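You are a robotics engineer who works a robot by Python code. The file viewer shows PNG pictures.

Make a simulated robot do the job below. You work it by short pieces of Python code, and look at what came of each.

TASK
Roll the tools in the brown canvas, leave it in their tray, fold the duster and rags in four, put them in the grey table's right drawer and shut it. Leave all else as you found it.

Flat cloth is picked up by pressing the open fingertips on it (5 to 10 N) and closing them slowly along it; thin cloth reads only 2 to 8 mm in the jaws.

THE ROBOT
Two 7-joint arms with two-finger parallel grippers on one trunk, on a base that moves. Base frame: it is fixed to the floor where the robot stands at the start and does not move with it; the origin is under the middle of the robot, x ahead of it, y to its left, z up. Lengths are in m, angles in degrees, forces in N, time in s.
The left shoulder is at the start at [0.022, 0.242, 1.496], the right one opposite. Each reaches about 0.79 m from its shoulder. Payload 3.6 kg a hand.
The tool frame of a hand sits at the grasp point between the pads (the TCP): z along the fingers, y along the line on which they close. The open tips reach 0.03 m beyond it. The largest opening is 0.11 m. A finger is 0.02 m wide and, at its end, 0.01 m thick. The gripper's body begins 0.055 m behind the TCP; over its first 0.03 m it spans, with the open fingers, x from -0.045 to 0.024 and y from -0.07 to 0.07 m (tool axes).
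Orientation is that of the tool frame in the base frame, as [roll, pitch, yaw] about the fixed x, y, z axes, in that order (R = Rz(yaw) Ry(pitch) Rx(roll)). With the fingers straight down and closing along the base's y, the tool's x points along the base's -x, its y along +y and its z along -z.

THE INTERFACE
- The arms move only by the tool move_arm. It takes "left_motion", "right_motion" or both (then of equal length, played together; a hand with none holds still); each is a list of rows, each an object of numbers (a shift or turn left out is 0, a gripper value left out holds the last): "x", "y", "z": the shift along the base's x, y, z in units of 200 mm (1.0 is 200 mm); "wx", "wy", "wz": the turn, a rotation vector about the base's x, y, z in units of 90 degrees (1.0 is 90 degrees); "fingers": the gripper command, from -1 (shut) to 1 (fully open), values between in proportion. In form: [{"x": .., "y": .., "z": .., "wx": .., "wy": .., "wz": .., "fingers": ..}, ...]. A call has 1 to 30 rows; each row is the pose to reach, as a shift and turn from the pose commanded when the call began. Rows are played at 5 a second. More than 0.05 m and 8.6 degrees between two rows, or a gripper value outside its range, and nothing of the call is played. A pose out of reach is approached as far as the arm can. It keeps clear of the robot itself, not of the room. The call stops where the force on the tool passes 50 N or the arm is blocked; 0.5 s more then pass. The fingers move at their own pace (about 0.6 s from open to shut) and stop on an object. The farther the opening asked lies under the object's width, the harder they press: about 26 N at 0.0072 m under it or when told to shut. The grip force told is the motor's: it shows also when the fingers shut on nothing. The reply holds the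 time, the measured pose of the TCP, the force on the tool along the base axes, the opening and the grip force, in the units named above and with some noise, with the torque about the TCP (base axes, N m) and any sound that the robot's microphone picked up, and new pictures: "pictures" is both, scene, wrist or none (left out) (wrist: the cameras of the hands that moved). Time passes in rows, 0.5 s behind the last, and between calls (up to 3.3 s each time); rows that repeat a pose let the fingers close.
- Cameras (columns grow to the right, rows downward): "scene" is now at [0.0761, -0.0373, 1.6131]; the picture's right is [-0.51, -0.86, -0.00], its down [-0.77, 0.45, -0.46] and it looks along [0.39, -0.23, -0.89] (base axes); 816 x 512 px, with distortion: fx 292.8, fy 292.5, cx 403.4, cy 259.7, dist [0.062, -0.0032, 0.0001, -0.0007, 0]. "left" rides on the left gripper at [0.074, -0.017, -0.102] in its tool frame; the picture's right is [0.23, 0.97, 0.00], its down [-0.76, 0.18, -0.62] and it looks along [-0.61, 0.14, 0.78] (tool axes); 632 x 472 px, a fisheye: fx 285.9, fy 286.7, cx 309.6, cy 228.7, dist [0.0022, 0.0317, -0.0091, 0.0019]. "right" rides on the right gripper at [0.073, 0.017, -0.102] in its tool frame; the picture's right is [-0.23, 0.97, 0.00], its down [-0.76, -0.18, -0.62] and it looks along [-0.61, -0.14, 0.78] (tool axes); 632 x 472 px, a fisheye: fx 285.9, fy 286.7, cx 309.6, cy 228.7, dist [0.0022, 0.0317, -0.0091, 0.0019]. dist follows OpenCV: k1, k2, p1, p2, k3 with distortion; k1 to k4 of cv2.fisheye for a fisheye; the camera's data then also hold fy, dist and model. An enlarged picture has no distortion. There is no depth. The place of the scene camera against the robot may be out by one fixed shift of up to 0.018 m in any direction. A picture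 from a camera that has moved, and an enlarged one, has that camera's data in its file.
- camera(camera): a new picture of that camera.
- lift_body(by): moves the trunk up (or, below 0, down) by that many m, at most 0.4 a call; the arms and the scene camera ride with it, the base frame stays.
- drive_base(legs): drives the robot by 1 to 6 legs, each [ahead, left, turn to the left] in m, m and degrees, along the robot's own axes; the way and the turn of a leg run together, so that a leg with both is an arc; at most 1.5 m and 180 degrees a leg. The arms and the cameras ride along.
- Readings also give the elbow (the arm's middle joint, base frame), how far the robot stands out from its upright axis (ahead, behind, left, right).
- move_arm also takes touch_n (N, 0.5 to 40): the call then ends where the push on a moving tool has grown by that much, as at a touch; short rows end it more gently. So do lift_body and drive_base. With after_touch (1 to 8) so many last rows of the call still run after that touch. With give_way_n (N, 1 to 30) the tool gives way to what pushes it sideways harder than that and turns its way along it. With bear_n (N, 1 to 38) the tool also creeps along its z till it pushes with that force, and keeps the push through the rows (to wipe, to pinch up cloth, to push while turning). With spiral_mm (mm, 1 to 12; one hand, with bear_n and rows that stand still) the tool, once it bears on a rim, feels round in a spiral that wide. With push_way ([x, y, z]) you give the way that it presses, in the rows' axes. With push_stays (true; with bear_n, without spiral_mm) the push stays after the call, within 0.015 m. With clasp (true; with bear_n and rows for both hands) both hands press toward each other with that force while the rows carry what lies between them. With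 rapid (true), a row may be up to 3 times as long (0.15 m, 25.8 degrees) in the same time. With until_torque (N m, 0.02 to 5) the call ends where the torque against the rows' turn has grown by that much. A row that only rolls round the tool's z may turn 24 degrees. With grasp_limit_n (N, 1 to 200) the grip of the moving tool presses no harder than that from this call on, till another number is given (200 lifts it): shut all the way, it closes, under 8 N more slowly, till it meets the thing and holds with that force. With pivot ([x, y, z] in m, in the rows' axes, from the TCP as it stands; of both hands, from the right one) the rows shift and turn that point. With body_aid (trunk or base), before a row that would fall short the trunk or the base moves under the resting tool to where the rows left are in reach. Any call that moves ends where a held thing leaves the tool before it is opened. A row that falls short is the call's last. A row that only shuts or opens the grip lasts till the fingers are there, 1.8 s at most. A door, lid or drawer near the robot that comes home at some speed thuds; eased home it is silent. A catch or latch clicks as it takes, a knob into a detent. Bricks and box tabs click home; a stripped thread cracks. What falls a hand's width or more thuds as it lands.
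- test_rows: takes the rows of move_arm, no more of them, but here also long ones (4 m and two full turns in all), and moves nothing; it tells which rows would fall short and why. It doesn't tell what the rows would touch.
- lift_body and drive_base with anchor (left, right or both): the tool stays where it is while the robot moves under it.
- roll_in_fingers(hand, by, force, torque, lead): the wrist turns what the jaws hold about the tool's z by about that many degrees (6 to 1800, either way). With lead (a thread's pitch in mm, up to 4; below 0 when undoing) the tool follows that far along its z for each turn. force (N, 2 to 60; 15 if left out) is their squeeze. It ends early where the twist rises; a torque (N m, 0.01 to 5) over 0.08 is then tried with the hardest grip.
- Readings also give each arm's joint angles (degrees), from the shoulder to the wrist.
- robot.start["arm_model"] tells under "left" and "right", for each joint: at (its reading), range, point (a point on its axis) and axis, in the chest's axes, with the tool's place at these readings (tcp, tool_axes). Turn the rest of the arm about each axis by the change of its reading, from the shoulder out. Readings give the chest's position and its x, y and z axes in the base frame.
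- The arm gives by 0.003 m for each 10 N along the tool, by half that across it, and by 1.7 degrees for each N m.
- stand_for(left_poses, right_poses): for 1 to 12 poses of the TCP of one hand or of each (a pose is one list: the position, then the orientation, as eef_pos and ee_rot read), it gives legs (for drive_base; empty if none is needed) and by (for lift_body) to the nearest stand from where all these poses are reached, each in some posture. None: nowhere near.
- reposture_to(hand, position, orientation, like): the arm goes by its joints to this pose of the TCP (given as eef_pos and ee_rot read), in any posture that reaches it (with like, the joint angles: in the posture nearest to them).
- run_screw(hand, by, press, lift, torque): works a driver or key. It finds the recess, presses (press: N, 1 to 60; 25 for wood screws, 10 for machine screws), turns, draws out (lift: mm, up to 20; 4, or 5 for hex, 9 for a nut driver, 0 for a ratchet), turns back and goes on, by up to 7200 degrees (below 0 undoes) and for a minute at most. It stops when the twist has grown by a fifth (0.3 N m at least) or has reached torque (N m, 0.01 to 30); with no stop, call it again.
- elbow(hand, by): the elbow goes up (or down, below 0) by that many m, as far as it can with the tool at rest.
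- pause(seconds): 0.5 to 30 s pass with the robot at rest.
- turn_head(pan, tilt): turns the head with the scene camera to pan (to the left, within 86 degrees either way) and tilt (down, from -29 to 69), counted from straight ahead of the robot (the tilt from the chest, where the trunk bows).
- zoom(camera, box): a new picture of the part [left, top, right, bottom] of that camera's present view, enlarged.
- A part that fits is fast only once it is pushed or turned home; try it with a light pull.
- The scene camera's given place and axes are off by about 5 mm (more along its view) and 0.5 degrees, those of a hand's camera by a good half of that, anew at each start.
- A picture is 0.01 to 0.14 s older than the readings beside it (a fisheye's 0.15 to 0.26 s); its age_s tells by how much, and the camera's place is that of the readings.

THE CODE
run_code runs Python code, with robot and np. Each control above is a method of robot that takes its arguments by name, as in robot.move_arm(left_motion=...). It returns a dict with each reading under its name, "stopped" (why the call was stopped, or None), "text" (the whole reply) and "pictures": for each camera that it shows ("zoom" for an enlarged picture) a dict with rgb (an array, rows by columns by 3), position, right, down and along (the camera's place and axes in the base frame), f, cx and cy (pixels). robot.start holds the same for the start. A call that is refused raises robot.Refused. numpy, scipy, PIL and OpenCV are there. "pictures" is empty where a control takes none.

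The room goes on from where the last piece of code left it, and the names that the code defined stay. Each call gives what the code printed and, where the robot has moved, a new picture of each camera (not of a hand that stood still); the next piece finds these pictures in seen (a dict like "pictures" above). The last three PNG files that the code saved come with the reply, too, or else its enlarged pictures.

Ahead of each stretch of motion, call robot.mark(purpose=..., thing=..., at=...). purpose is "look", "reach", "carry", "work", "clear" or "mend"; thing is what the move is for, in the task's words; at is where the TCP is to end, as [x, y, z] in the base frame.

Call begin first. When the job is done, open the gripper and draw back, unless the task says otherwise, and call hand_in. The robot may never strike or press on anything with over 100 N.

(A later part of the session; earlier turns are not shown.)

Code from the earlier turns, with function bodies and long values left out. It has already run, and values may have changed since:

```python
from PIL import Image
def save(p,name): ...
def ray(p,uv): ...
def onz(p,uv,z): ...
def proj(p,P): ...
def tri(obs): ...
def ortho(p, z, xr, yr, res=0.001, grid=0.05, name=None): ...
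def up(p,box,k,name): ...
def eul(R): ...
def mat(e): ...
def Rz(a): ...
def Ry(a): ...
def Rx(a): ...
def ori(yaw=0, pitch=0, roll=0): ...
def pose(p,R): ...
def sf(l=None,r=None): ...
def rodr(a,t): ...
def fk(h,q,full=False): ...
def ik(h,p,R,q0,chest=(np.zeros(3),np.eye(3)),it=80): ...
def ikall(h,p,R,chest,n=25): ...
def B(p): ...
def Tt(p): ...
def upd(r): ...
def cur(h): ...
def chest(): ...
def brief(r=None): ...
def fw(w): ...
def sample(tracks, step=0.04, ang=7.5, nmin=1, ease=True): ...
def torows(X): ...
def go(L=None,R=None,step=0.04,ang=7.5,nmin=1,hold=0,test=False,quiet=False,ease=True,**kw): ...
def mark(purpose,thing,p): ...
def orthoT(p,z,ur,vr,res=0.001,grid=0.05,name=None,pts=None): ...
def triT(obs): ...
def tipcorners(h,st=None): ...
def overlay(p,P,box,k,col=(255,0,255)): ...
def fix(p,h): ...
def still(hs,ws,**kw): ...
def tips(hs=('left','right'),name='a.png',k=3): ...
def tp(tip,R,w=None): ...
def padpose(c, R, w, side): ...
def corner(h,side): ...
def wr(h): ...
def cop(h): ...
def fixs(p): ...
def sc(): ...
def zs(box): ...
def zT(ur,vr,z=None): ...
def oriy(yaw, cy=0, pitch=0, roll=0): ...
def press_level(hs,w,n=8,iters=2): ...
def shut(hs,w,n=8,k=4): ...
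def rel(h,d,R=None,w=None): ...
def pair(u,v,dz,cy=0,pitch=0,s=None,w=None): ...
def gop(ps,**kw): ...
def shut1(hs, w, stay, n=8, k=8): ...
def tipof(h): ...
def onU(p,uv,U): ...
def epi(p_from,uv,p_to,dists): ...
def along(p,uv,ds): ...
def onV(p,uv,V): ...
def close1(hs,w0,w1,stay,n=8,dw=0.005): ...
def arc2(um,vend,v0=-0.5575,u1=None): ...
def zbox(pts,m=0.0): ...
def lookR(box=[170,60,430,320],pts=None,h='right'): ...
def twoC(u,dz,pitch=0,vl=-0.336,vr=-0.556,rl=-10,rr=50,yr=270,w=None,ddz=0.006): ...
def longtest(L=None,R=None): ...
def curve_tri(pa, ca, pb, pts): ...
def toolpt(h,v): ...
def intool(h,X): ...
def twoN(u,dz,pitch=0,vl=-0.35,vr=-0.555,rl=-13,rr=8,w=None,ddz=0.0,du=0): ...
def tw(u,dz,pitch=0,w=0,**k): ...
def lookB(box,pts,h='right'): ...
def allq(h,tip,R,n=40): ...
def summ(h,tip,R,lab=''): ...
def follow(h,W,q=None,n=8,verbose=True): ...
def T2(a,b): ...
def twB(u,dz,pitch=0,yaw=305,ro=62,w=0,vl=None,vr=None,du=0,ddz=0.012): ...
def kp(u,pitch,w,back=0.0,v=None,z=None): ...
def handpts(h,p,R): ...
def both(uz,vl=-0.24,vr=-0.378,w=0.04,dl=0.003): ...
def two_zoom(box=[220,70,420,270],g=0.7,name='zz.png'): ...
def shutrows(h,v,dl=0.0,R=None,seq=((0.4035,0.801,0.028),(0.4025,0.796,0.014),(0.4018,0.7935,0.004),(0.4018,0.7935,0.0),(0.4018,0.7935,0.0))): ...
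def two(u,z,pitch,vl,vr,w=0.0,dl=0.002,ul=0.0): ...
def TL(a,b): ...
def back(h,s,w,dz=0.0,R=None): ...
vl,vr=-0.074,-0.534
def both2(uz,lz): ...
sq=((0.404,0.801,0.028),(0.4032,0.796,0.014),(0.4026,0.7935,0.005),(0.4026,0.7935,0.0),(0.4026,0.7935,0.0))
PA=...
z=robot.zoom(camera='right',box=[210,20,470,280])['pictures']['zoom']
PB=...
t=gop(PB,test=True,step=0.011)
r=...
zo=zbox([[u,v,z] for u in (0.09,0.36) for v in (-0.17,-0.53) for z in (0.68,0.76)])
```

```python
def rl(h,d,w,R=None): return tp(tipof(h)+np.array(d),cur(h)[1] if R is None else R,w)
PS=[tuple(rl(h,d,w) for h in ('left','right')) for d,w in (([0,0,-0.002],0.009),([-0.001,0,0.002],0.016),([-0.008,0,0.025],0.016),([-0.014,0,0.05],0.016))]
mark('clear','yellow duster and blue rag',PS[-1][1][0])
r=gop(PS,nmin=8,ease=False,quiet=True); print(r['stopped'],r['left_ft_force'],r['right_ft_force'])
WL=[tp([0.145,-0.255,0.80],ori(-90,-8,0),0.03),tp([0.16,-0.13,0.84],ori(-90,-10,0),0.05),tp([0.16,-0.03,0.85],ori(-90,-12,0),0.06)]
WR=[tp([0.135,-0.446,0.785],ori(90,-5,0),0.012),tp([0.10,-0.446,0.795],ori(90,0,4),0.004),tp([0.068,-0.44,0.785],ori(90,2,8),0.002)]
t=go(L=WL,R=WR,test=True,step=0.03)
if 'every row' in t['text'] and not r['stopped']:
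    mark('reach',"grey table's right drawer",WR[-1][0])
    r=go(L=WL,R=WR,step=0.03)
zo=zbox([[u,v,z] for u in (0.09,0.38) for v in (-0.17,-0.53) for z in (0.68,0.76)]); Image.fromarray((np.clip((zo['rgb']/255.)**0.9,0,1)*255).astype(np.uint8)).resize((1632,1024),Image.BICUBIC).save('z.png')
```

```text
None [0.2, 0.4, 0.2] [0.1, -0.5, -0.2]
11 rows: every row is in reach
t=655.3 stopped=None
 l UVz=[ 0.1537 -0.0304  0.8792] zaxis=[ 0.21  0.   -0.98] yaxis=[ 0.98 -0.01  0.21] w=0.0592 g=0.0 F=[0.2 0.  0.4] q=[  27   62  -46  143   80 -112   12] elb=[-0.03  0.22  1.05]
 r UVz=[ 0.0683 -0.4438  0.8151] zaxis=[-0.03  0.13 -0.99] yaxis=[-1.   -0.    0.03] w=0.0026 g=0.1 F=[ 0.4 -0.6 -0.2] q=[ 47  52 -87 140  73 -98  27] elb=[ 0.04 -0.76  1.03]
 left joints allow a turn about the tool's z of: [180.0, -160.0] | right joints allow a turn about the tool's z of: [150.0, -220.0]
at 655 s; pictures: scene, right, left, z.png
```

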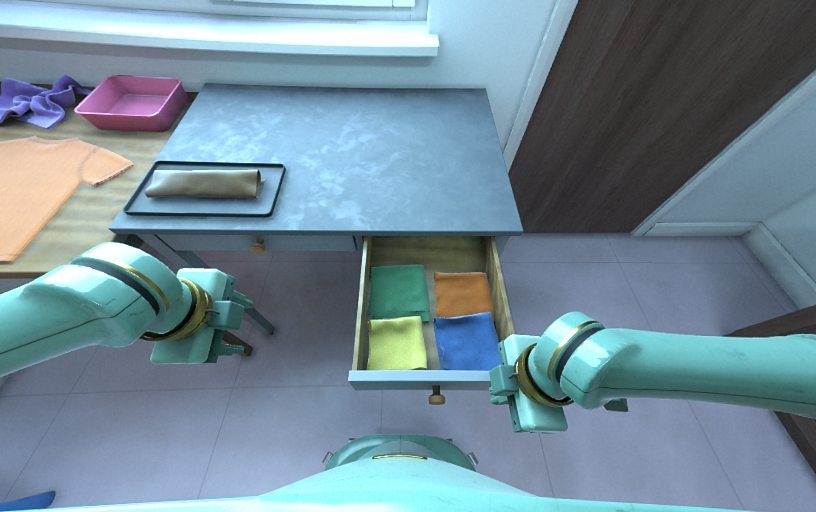

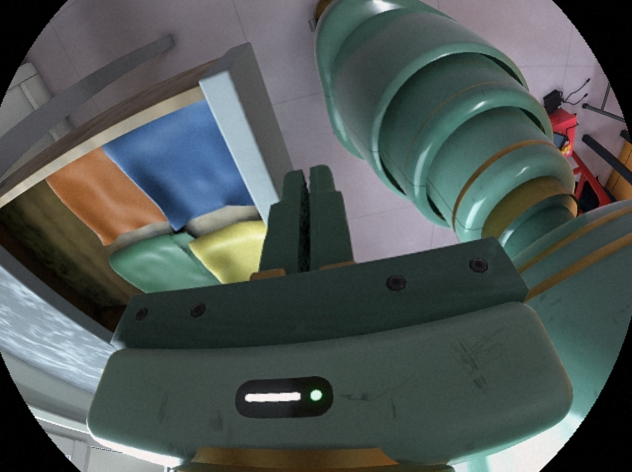

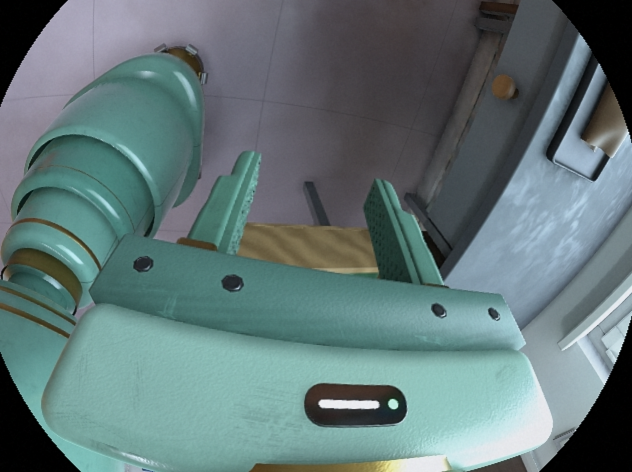

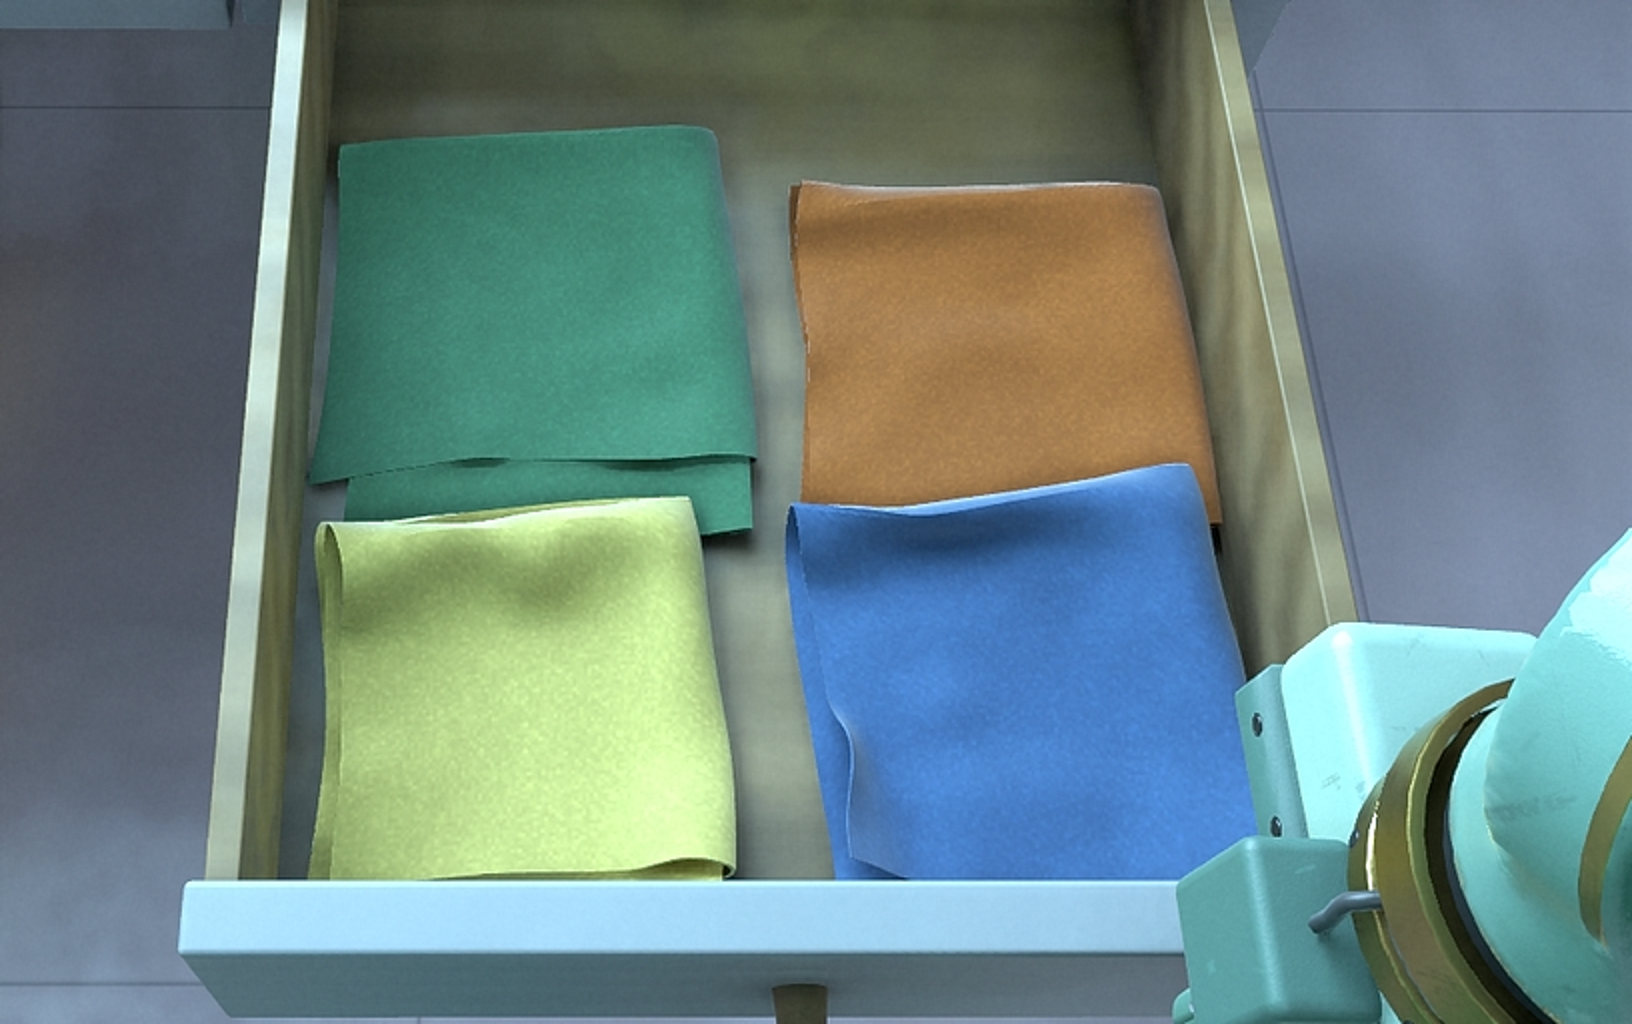

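```python
z=robot.zoom(camera='right',box=[30,60,300,330])['pictures']['zoom']; Image.fromarray((np.clip((z['rgb']/255.)**0.7,0,1)*255).astype(np.uint8)).resize((1264,1264),Image.BICUBIC).save('zr.png')
W0=[tp([0.067,-0.432,0.755],ori(90,1,6),0.002),tp([0.069,-0.425,0.728],ori(90,0,5),0.002)]
W1=[tp([u,-0.42,0.724],ori(90,p,r_),0.002) for u,p,r_ in ((0.09,-3,5),(0.13,-14,4),(0.21,-34,3),(0.30,-50,1),(0.392,-58,0))]
go(R=W0+W1,test=True,step=0.018)
go(R=W0,test=True,step=0.018)
```

```text
21 rows: every row is in reach
5 rows: every row is in reach
at 655 s; pictures: scene, zr.png
```

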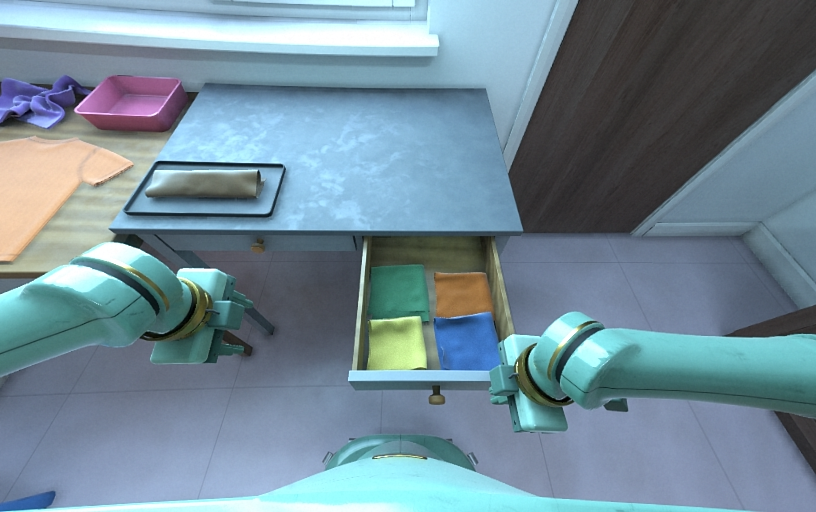

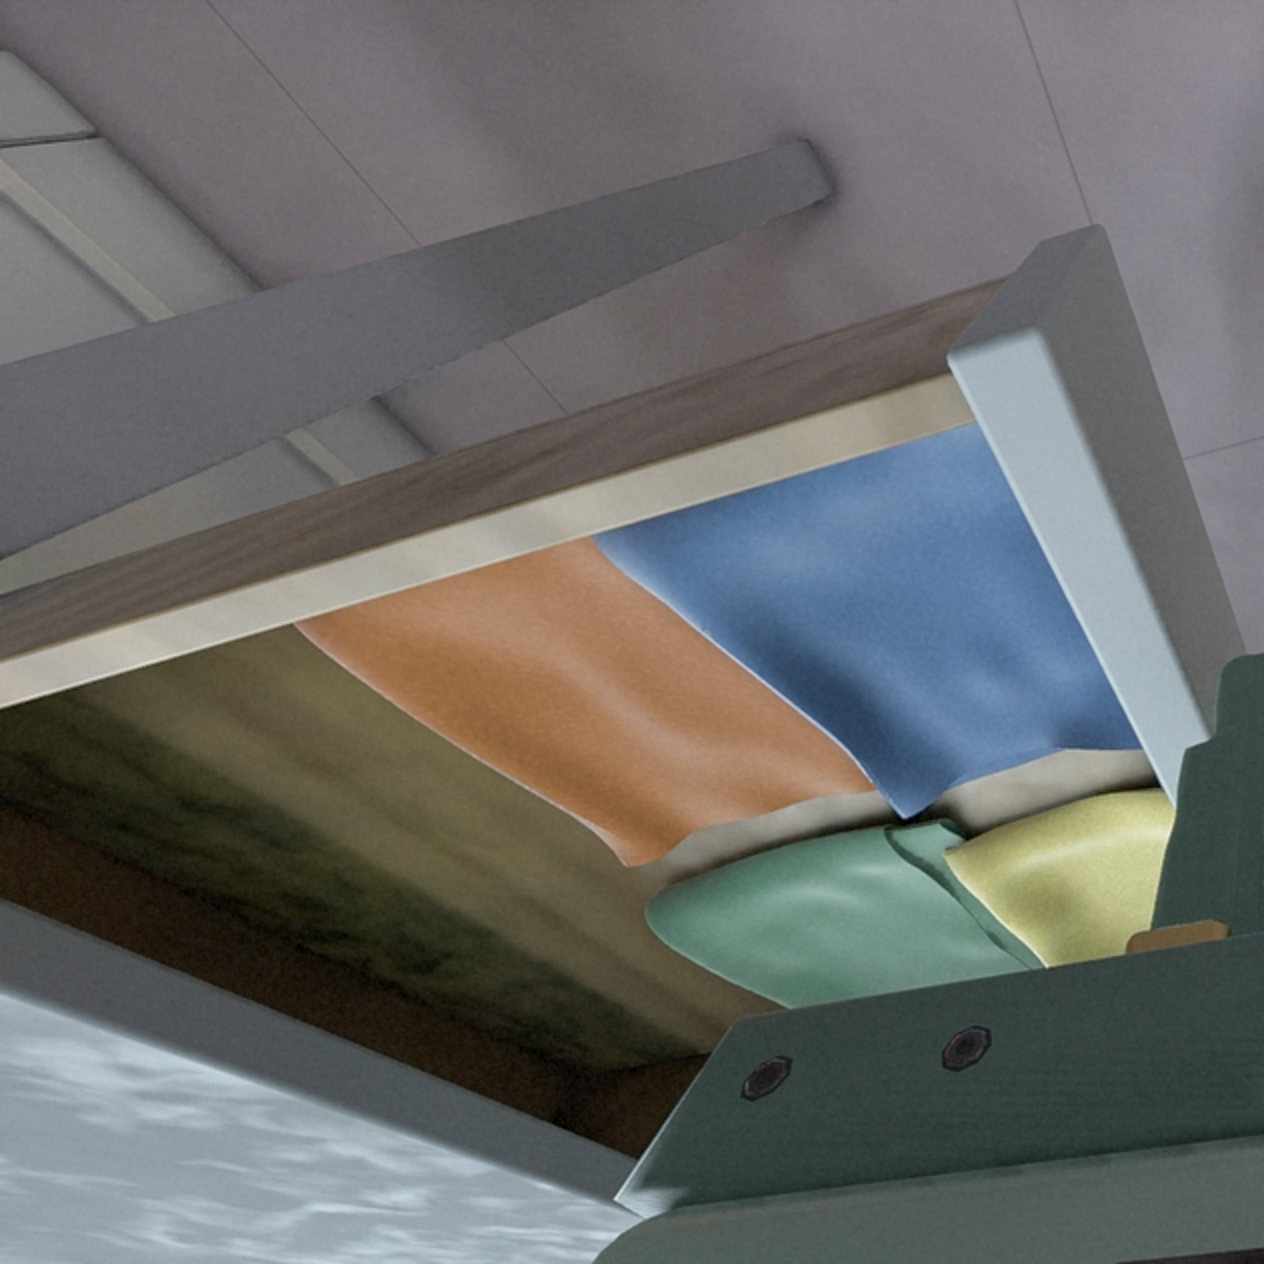

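```python
z=zs([0,60,200,185]); Image.fromarray(z['rgb']).resize((1632,1024),Image.BICUBIC).save('z1.png')
z=zs([120,140,300,230]); Image.fromarray(z['rgb']).resize((1632,1024),Image.BICUBIC).save('z2.png')
Image.fromarray(robot.start['pictures']['scene']['rgb']).resize((1632,1024),Image.BICUBIC).save('s0.png')
```

```text
at 655 s; pictures: z1.png, z2.png, s0.png
```

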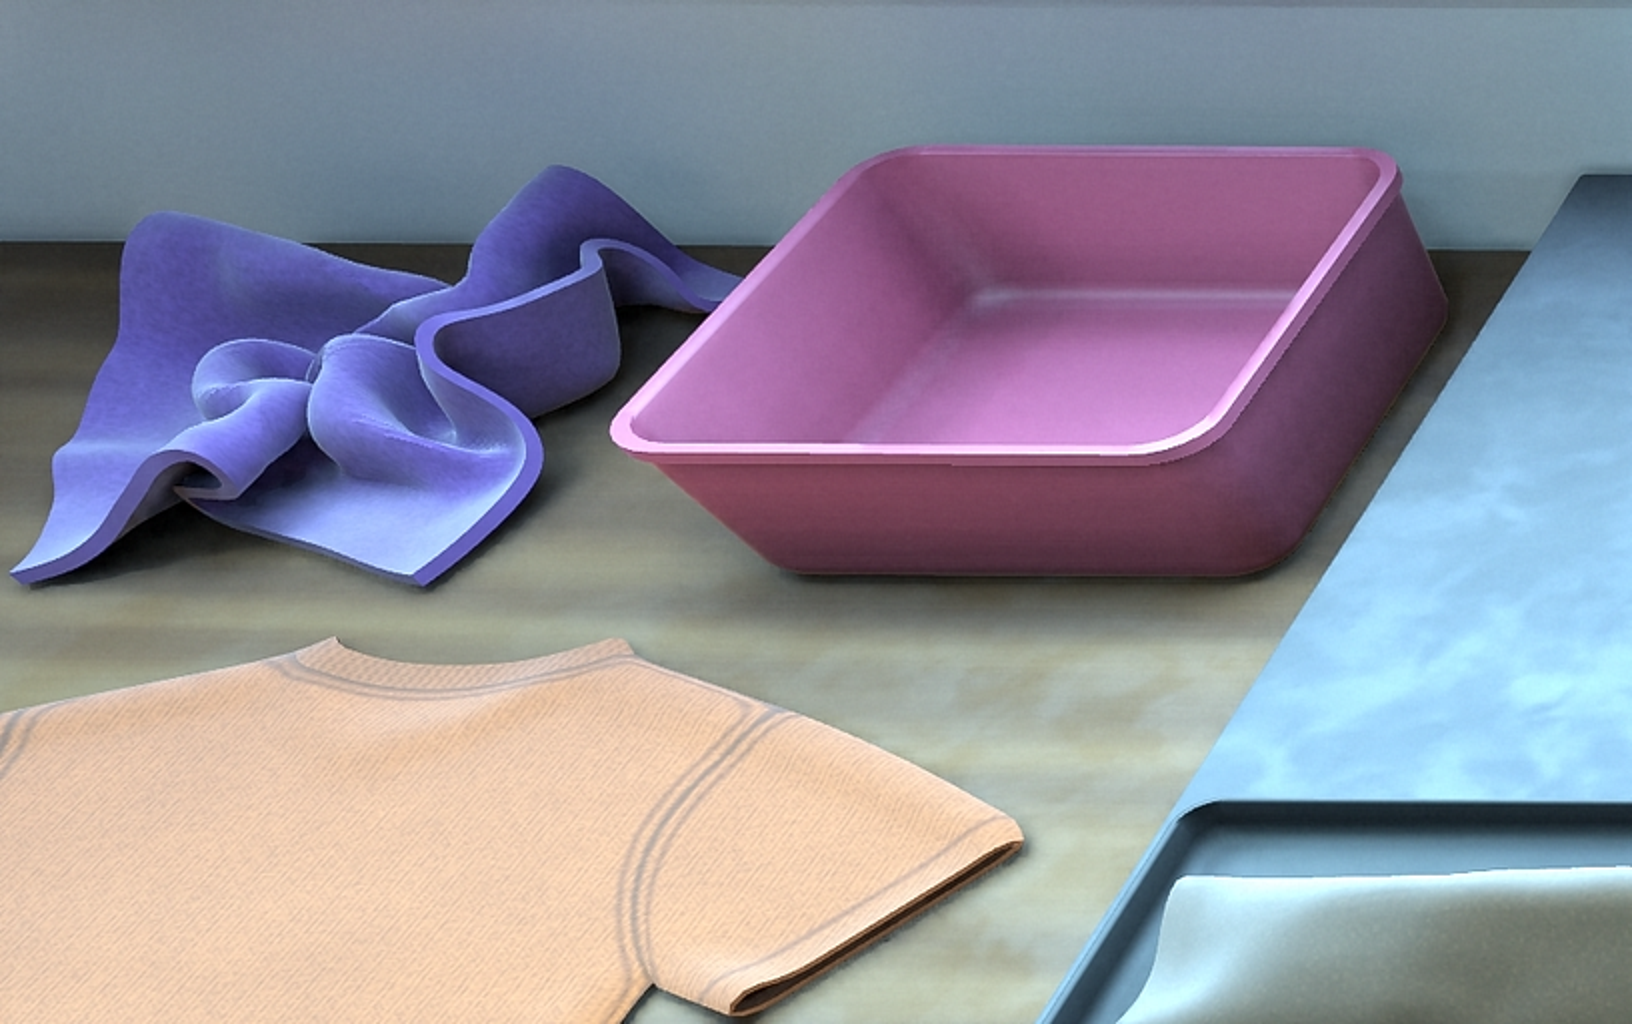

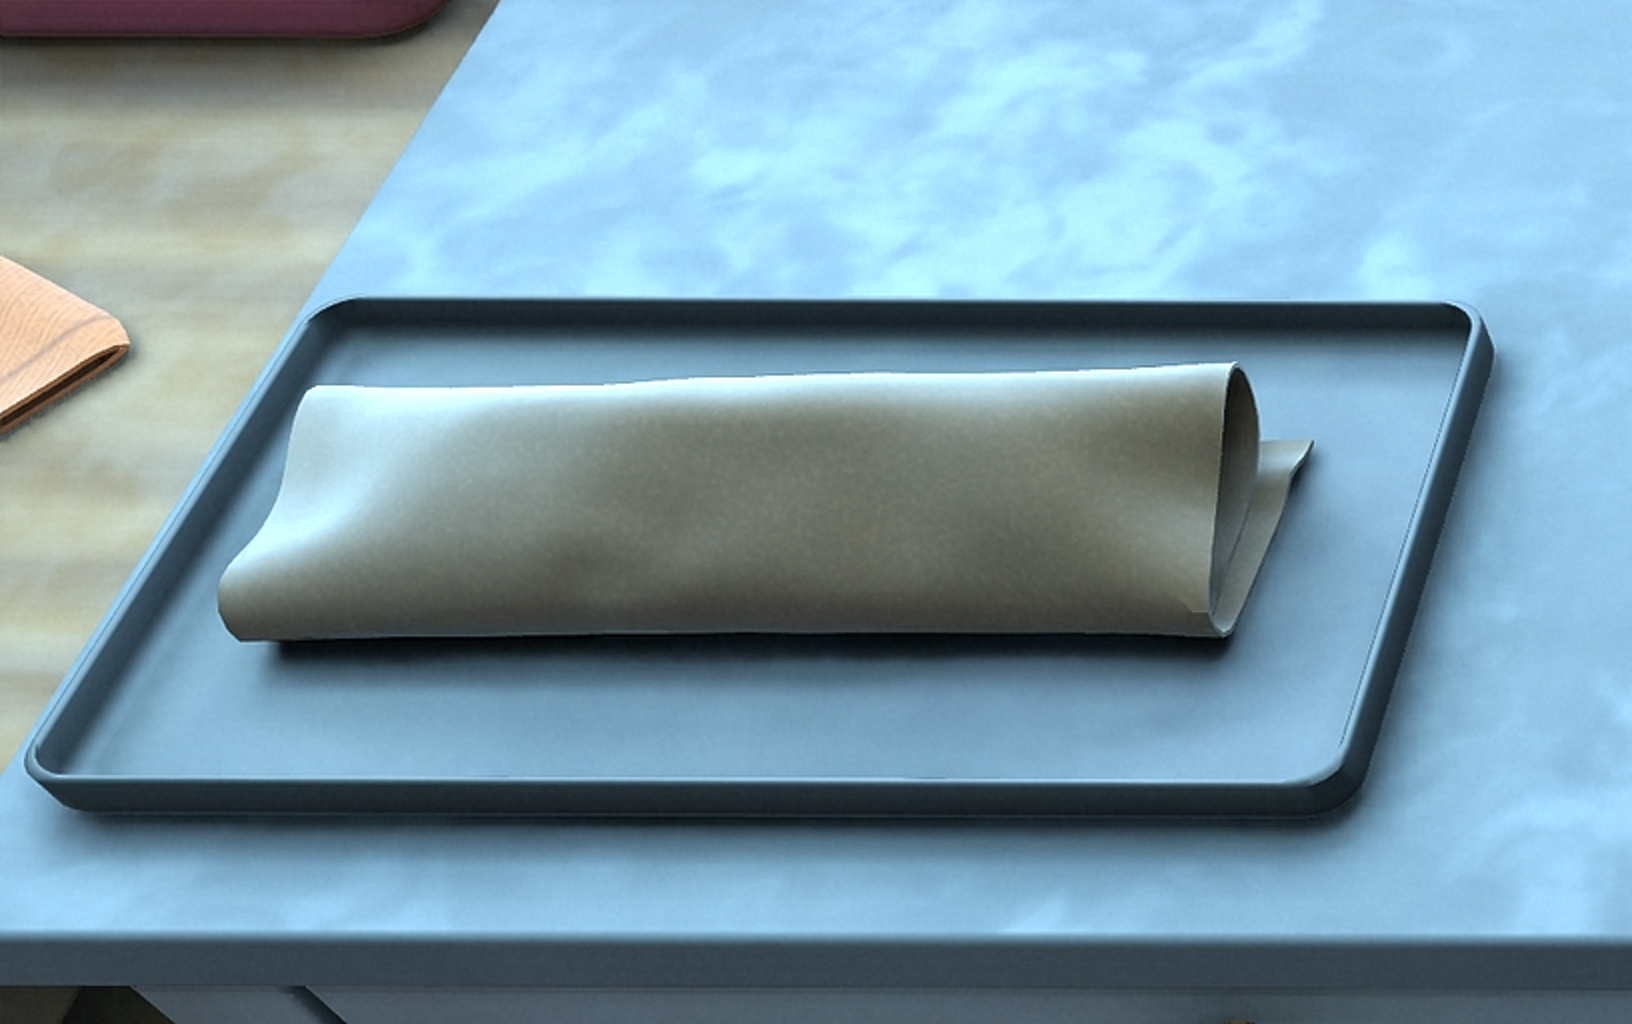

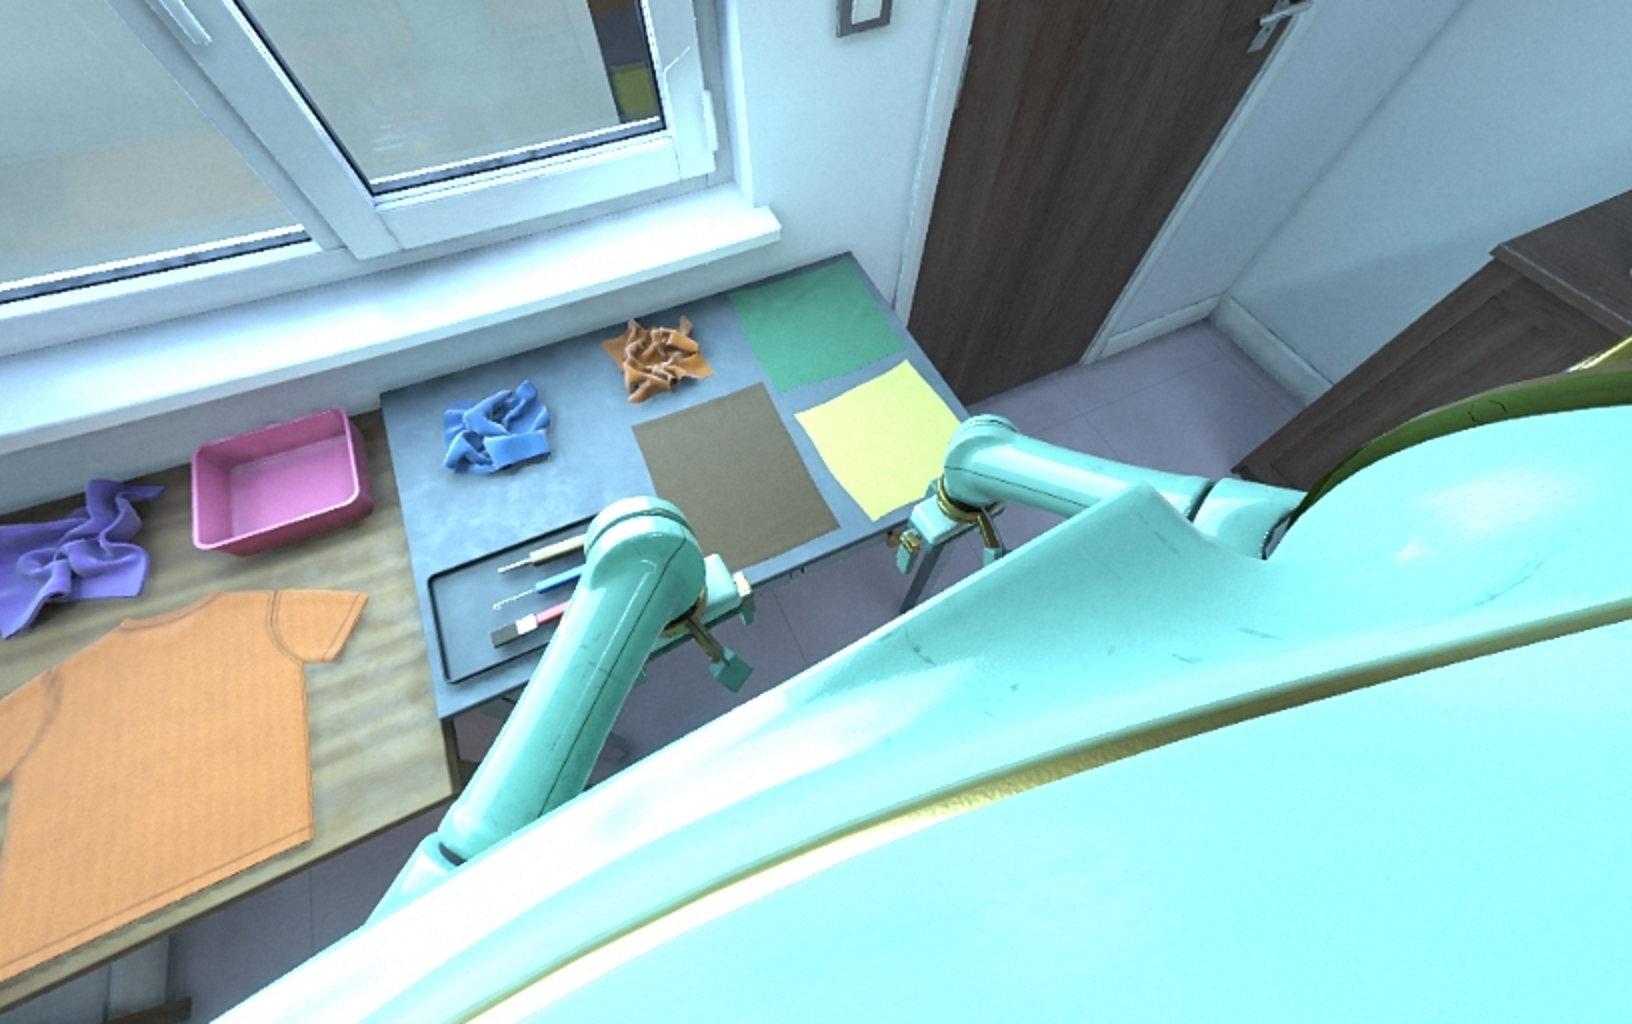

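```python
mark('reach',"grey table's right drawer",W0[-1][0])
r=go(R=W0,step=0.02,quiet=True); print(r['stopped'],r['right_ft_force'])
mark('work',"grey table's right drawer",W1[-1][0]+[0.028,0,0])
r=go(R=W1,step=0.016)
if not r['stopped']:
    r=go(R=[rel('right',[0.042,0,0],w=0.002)],step=0.003,touch_n=7,ease=False)
print(tipof('right')); print(r['text'][-400:])
zo=zbox([[u,v,z] for u in (0.36,0.45) for v in (-0.10,-0.56) for z in (0.66,0.80)]); Image.fromarray((np.clip((zo['rgb']/255.)**0.7,0,1)*255).astype(np.uint8)).resize((1632,1024),Image.BICUBIC).save('z.png')
```

```text
None [0.5, -0.5, 0.0]
t=660.8 stopped=None
 l UVz=[ 0.1537 -0.0294  0.8791] zaxis=[ 0.21  0.   -0.98] yaxis=[ 0.98 -0.    0.21] w=0.0592 g=0.2 F=[-0.   0.2  0.2] q=[  27   62  -46  143   80 -112   12] elb=[-0.03  0.22  1.05]
 r UVz=[ 0.3654 -0.4198  0.7404] zaxis=[ 0.85  0.   -0.53] yaxis=[-0.53  0.   -0.85] w=0.0019 g=0.1 F=[-5.1  1.3 -2.2] q=[ 49  29 -92  87  -1 -71  32] elb=[ 0.09 -0.65  0.98]
 right joints allow a turn about the tool's z of: [220.0, -250.0]
t=663.7 stopped=stopped in row 12 (right hand): the force on the tool changed by as much as was asked; the commanded pose now lies on the row's line, as far along as the tool got
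 l UVz=[ 0.1535 -0.0298  0.8793] zaxis=[ 0.21  0.   -0.98] yaxis=[ 0.98 -0.    0.21] w=0.0592 g=0.1 F=[0.1 0.3 0.2] q=[  27   62  -46  143   80 -112   12] elb=[-0.03  0.22  1.05]
 r UVz=[ 0.394  -0.4197  0.7404] zaxis=[ 0.85  0.   -0.53] yaxis=[-0.53  0.   -0.85] w=0.0019 g=0.1 F=[-6.1 -2.2 -0.9] q=[ 52  26 -93  81   0 -66  31] elb=[ 0.11 -0.64  0.99]
 right joints allow a turn about the tool's z of: [220.0, -240.0] | heard: thud | stopped in row 12 (right hand): the force on the tool changed by as much as was asked; the commanded pose now lies on the row's line, as far along as the tool got
[ 0.4195 -0.4196  0.7246]
ding: [-0.1914, -0.267, -5.4]
stands out: [0.59, 0.32, 0.58, 0.42]
chest position: [-0.1425, -0.2723, 1.199]
chest axes: [[0.9862, -0.094, -0.1365], [0.0949, 0.9955, 0.0], [0.1359, -0.013, 0.9906]]
head pan, tilt: [0.0, 58.0]
heard: thud
stopped in row 12 (right hand): the force on the tool changed by as much as was asked; the commanded pose now lies on the row's line, as far along as the tool got
at 664 s; pictures: scene, right, z.png
```

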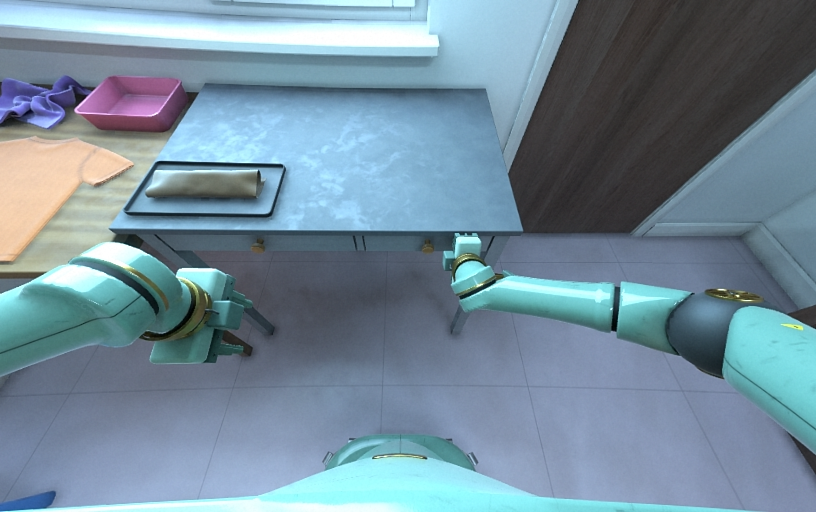

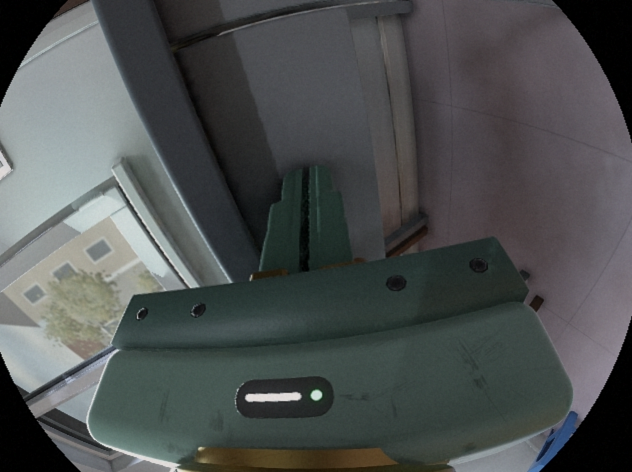

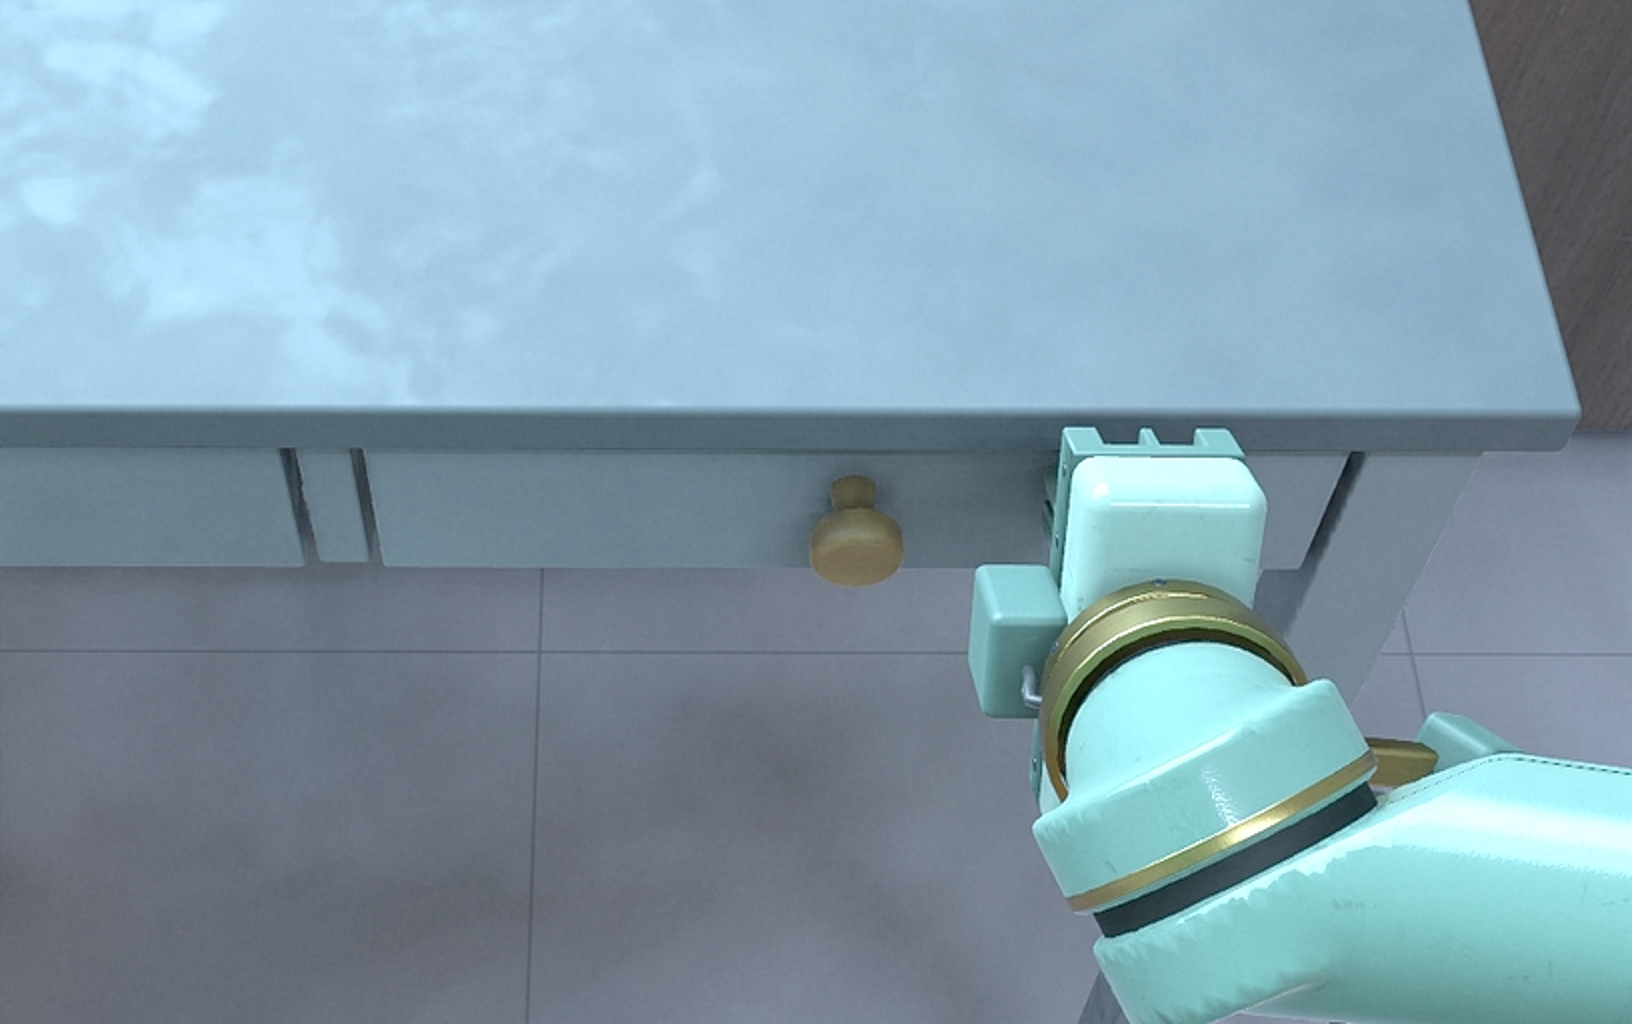

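```python
W=[tp([0.37,-0.425,0.745],ori(90,-54,0),0.02),tp([0.27,-0.49,0.80],ori(90,-30,0),0.06),tp([0.18,-0.54,0.84],ori(90,-12,0),0.06)]
t=go(R=W,test=True,step=0.04)
mark('clear',"grey table's right drawer",W[-1][0])
r=go(R=W,step=0.04)
s=sc(); Image.fromarray(s['rgb']).resize((1632,1024),Image.BICUBIC).save('s.png')
zo=zbox([[u,v,z] for u in (0.36,0.45) for v in (0.3,-0.56) for z in (0.66,0.80)]); Image.fromarray((np.clip((zo['rgb']/255.)**0.7,0,1)*255).astype(np.uint8)).resize((1632,1024),Image.BICUBIC).save('z.png')
```

```text
9 rows: every row is in reach
t=665.9 stopped=None
 l UVz=[ 0.1537 -0.0297  0.8791] zaxis=[ 0.21  0.   -0.98] yaxis=[ 0.98 -0.    0.21] w=0.0592 g=0.0 F=[-0.1  0.3  0.2] q=[  26   62  -46  143   80 -112   12] elb=[-0.03  0.22  1.05]
 r UVz=[ 0.1743 -0.5402  0.8698] zaxis=[ 0.21  0.01 -0.98] yaxis=[-0.98 -0.   -0.21] w=0.0611 g=0.0 F=[ 0.1 -0.8  0. ] q=[ 62  68 -86 138  75 -92  13] elb=[ 0.03 -0.8   1.11]
 right joints allow a turn about the tool's z of: [160.0, -180.0]
at 666 s; pictures: scene, right, s.png, z.png
```

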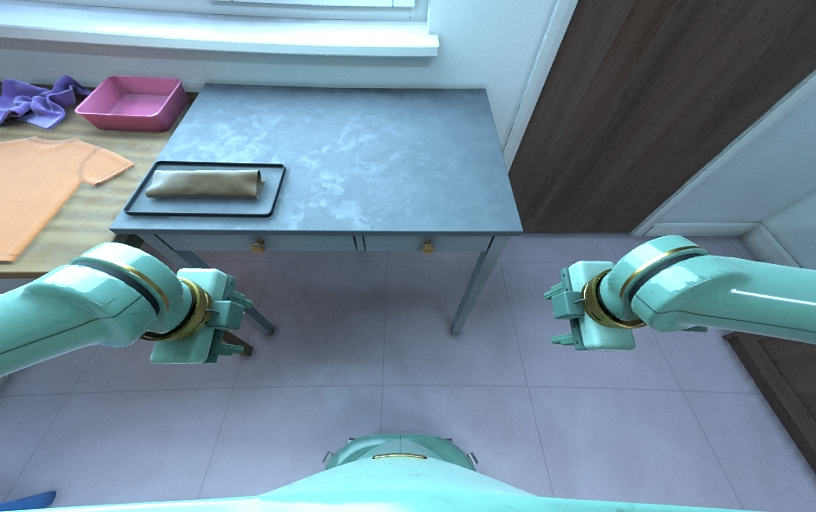

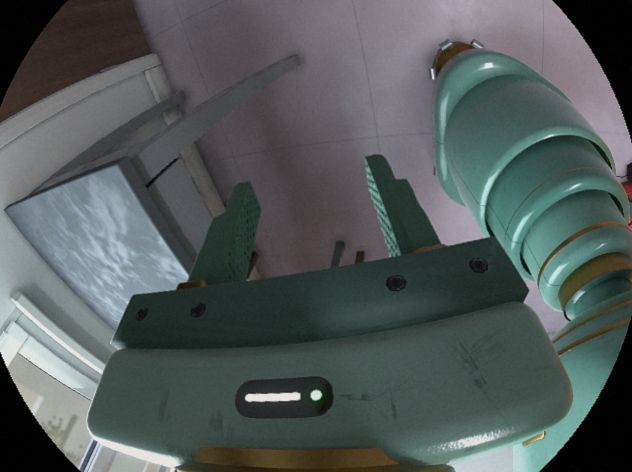

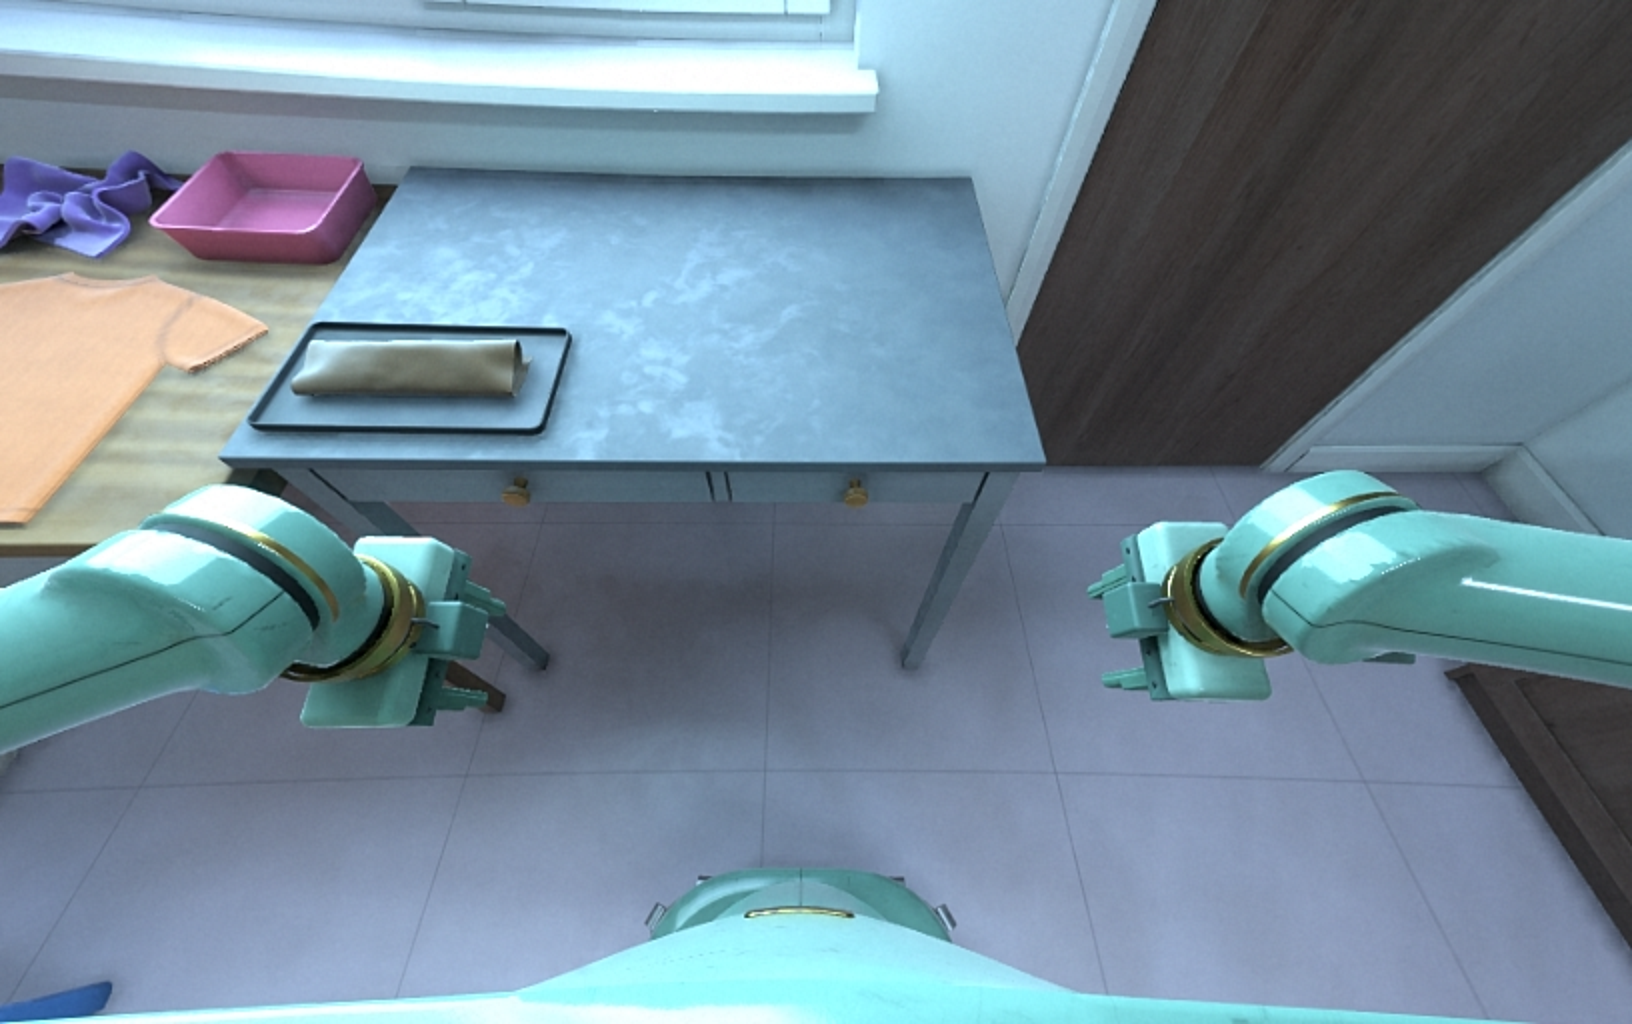

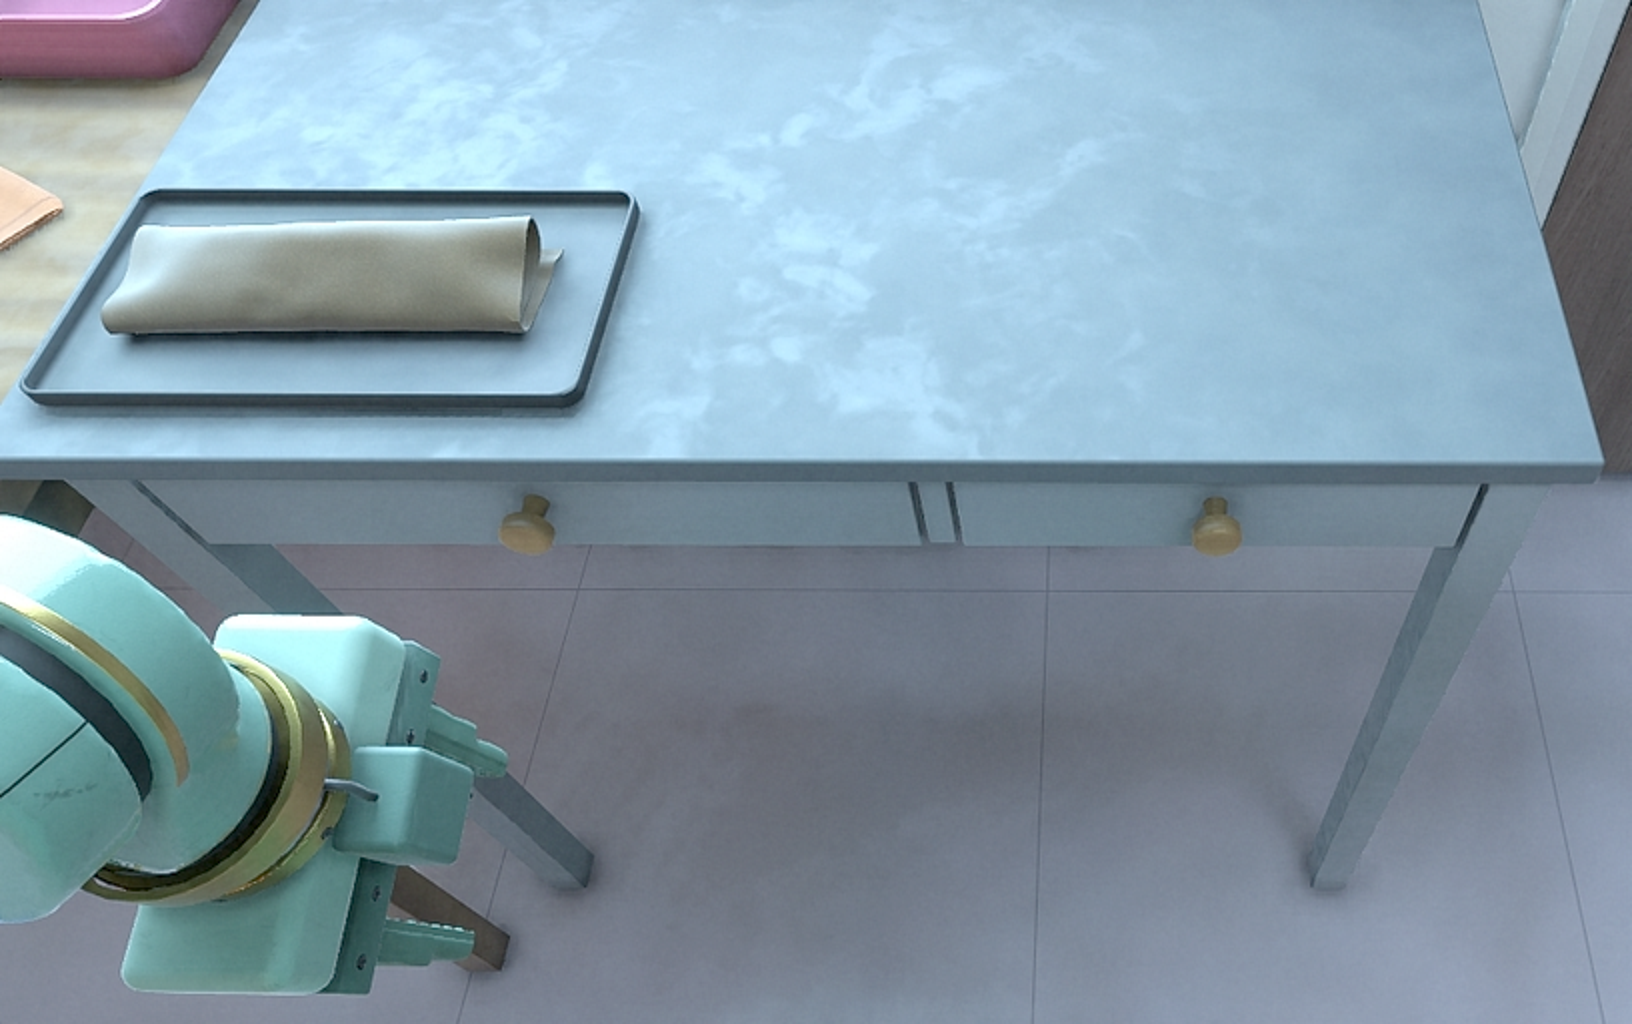

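Request:
hand_in()

```text
Handed in.
```

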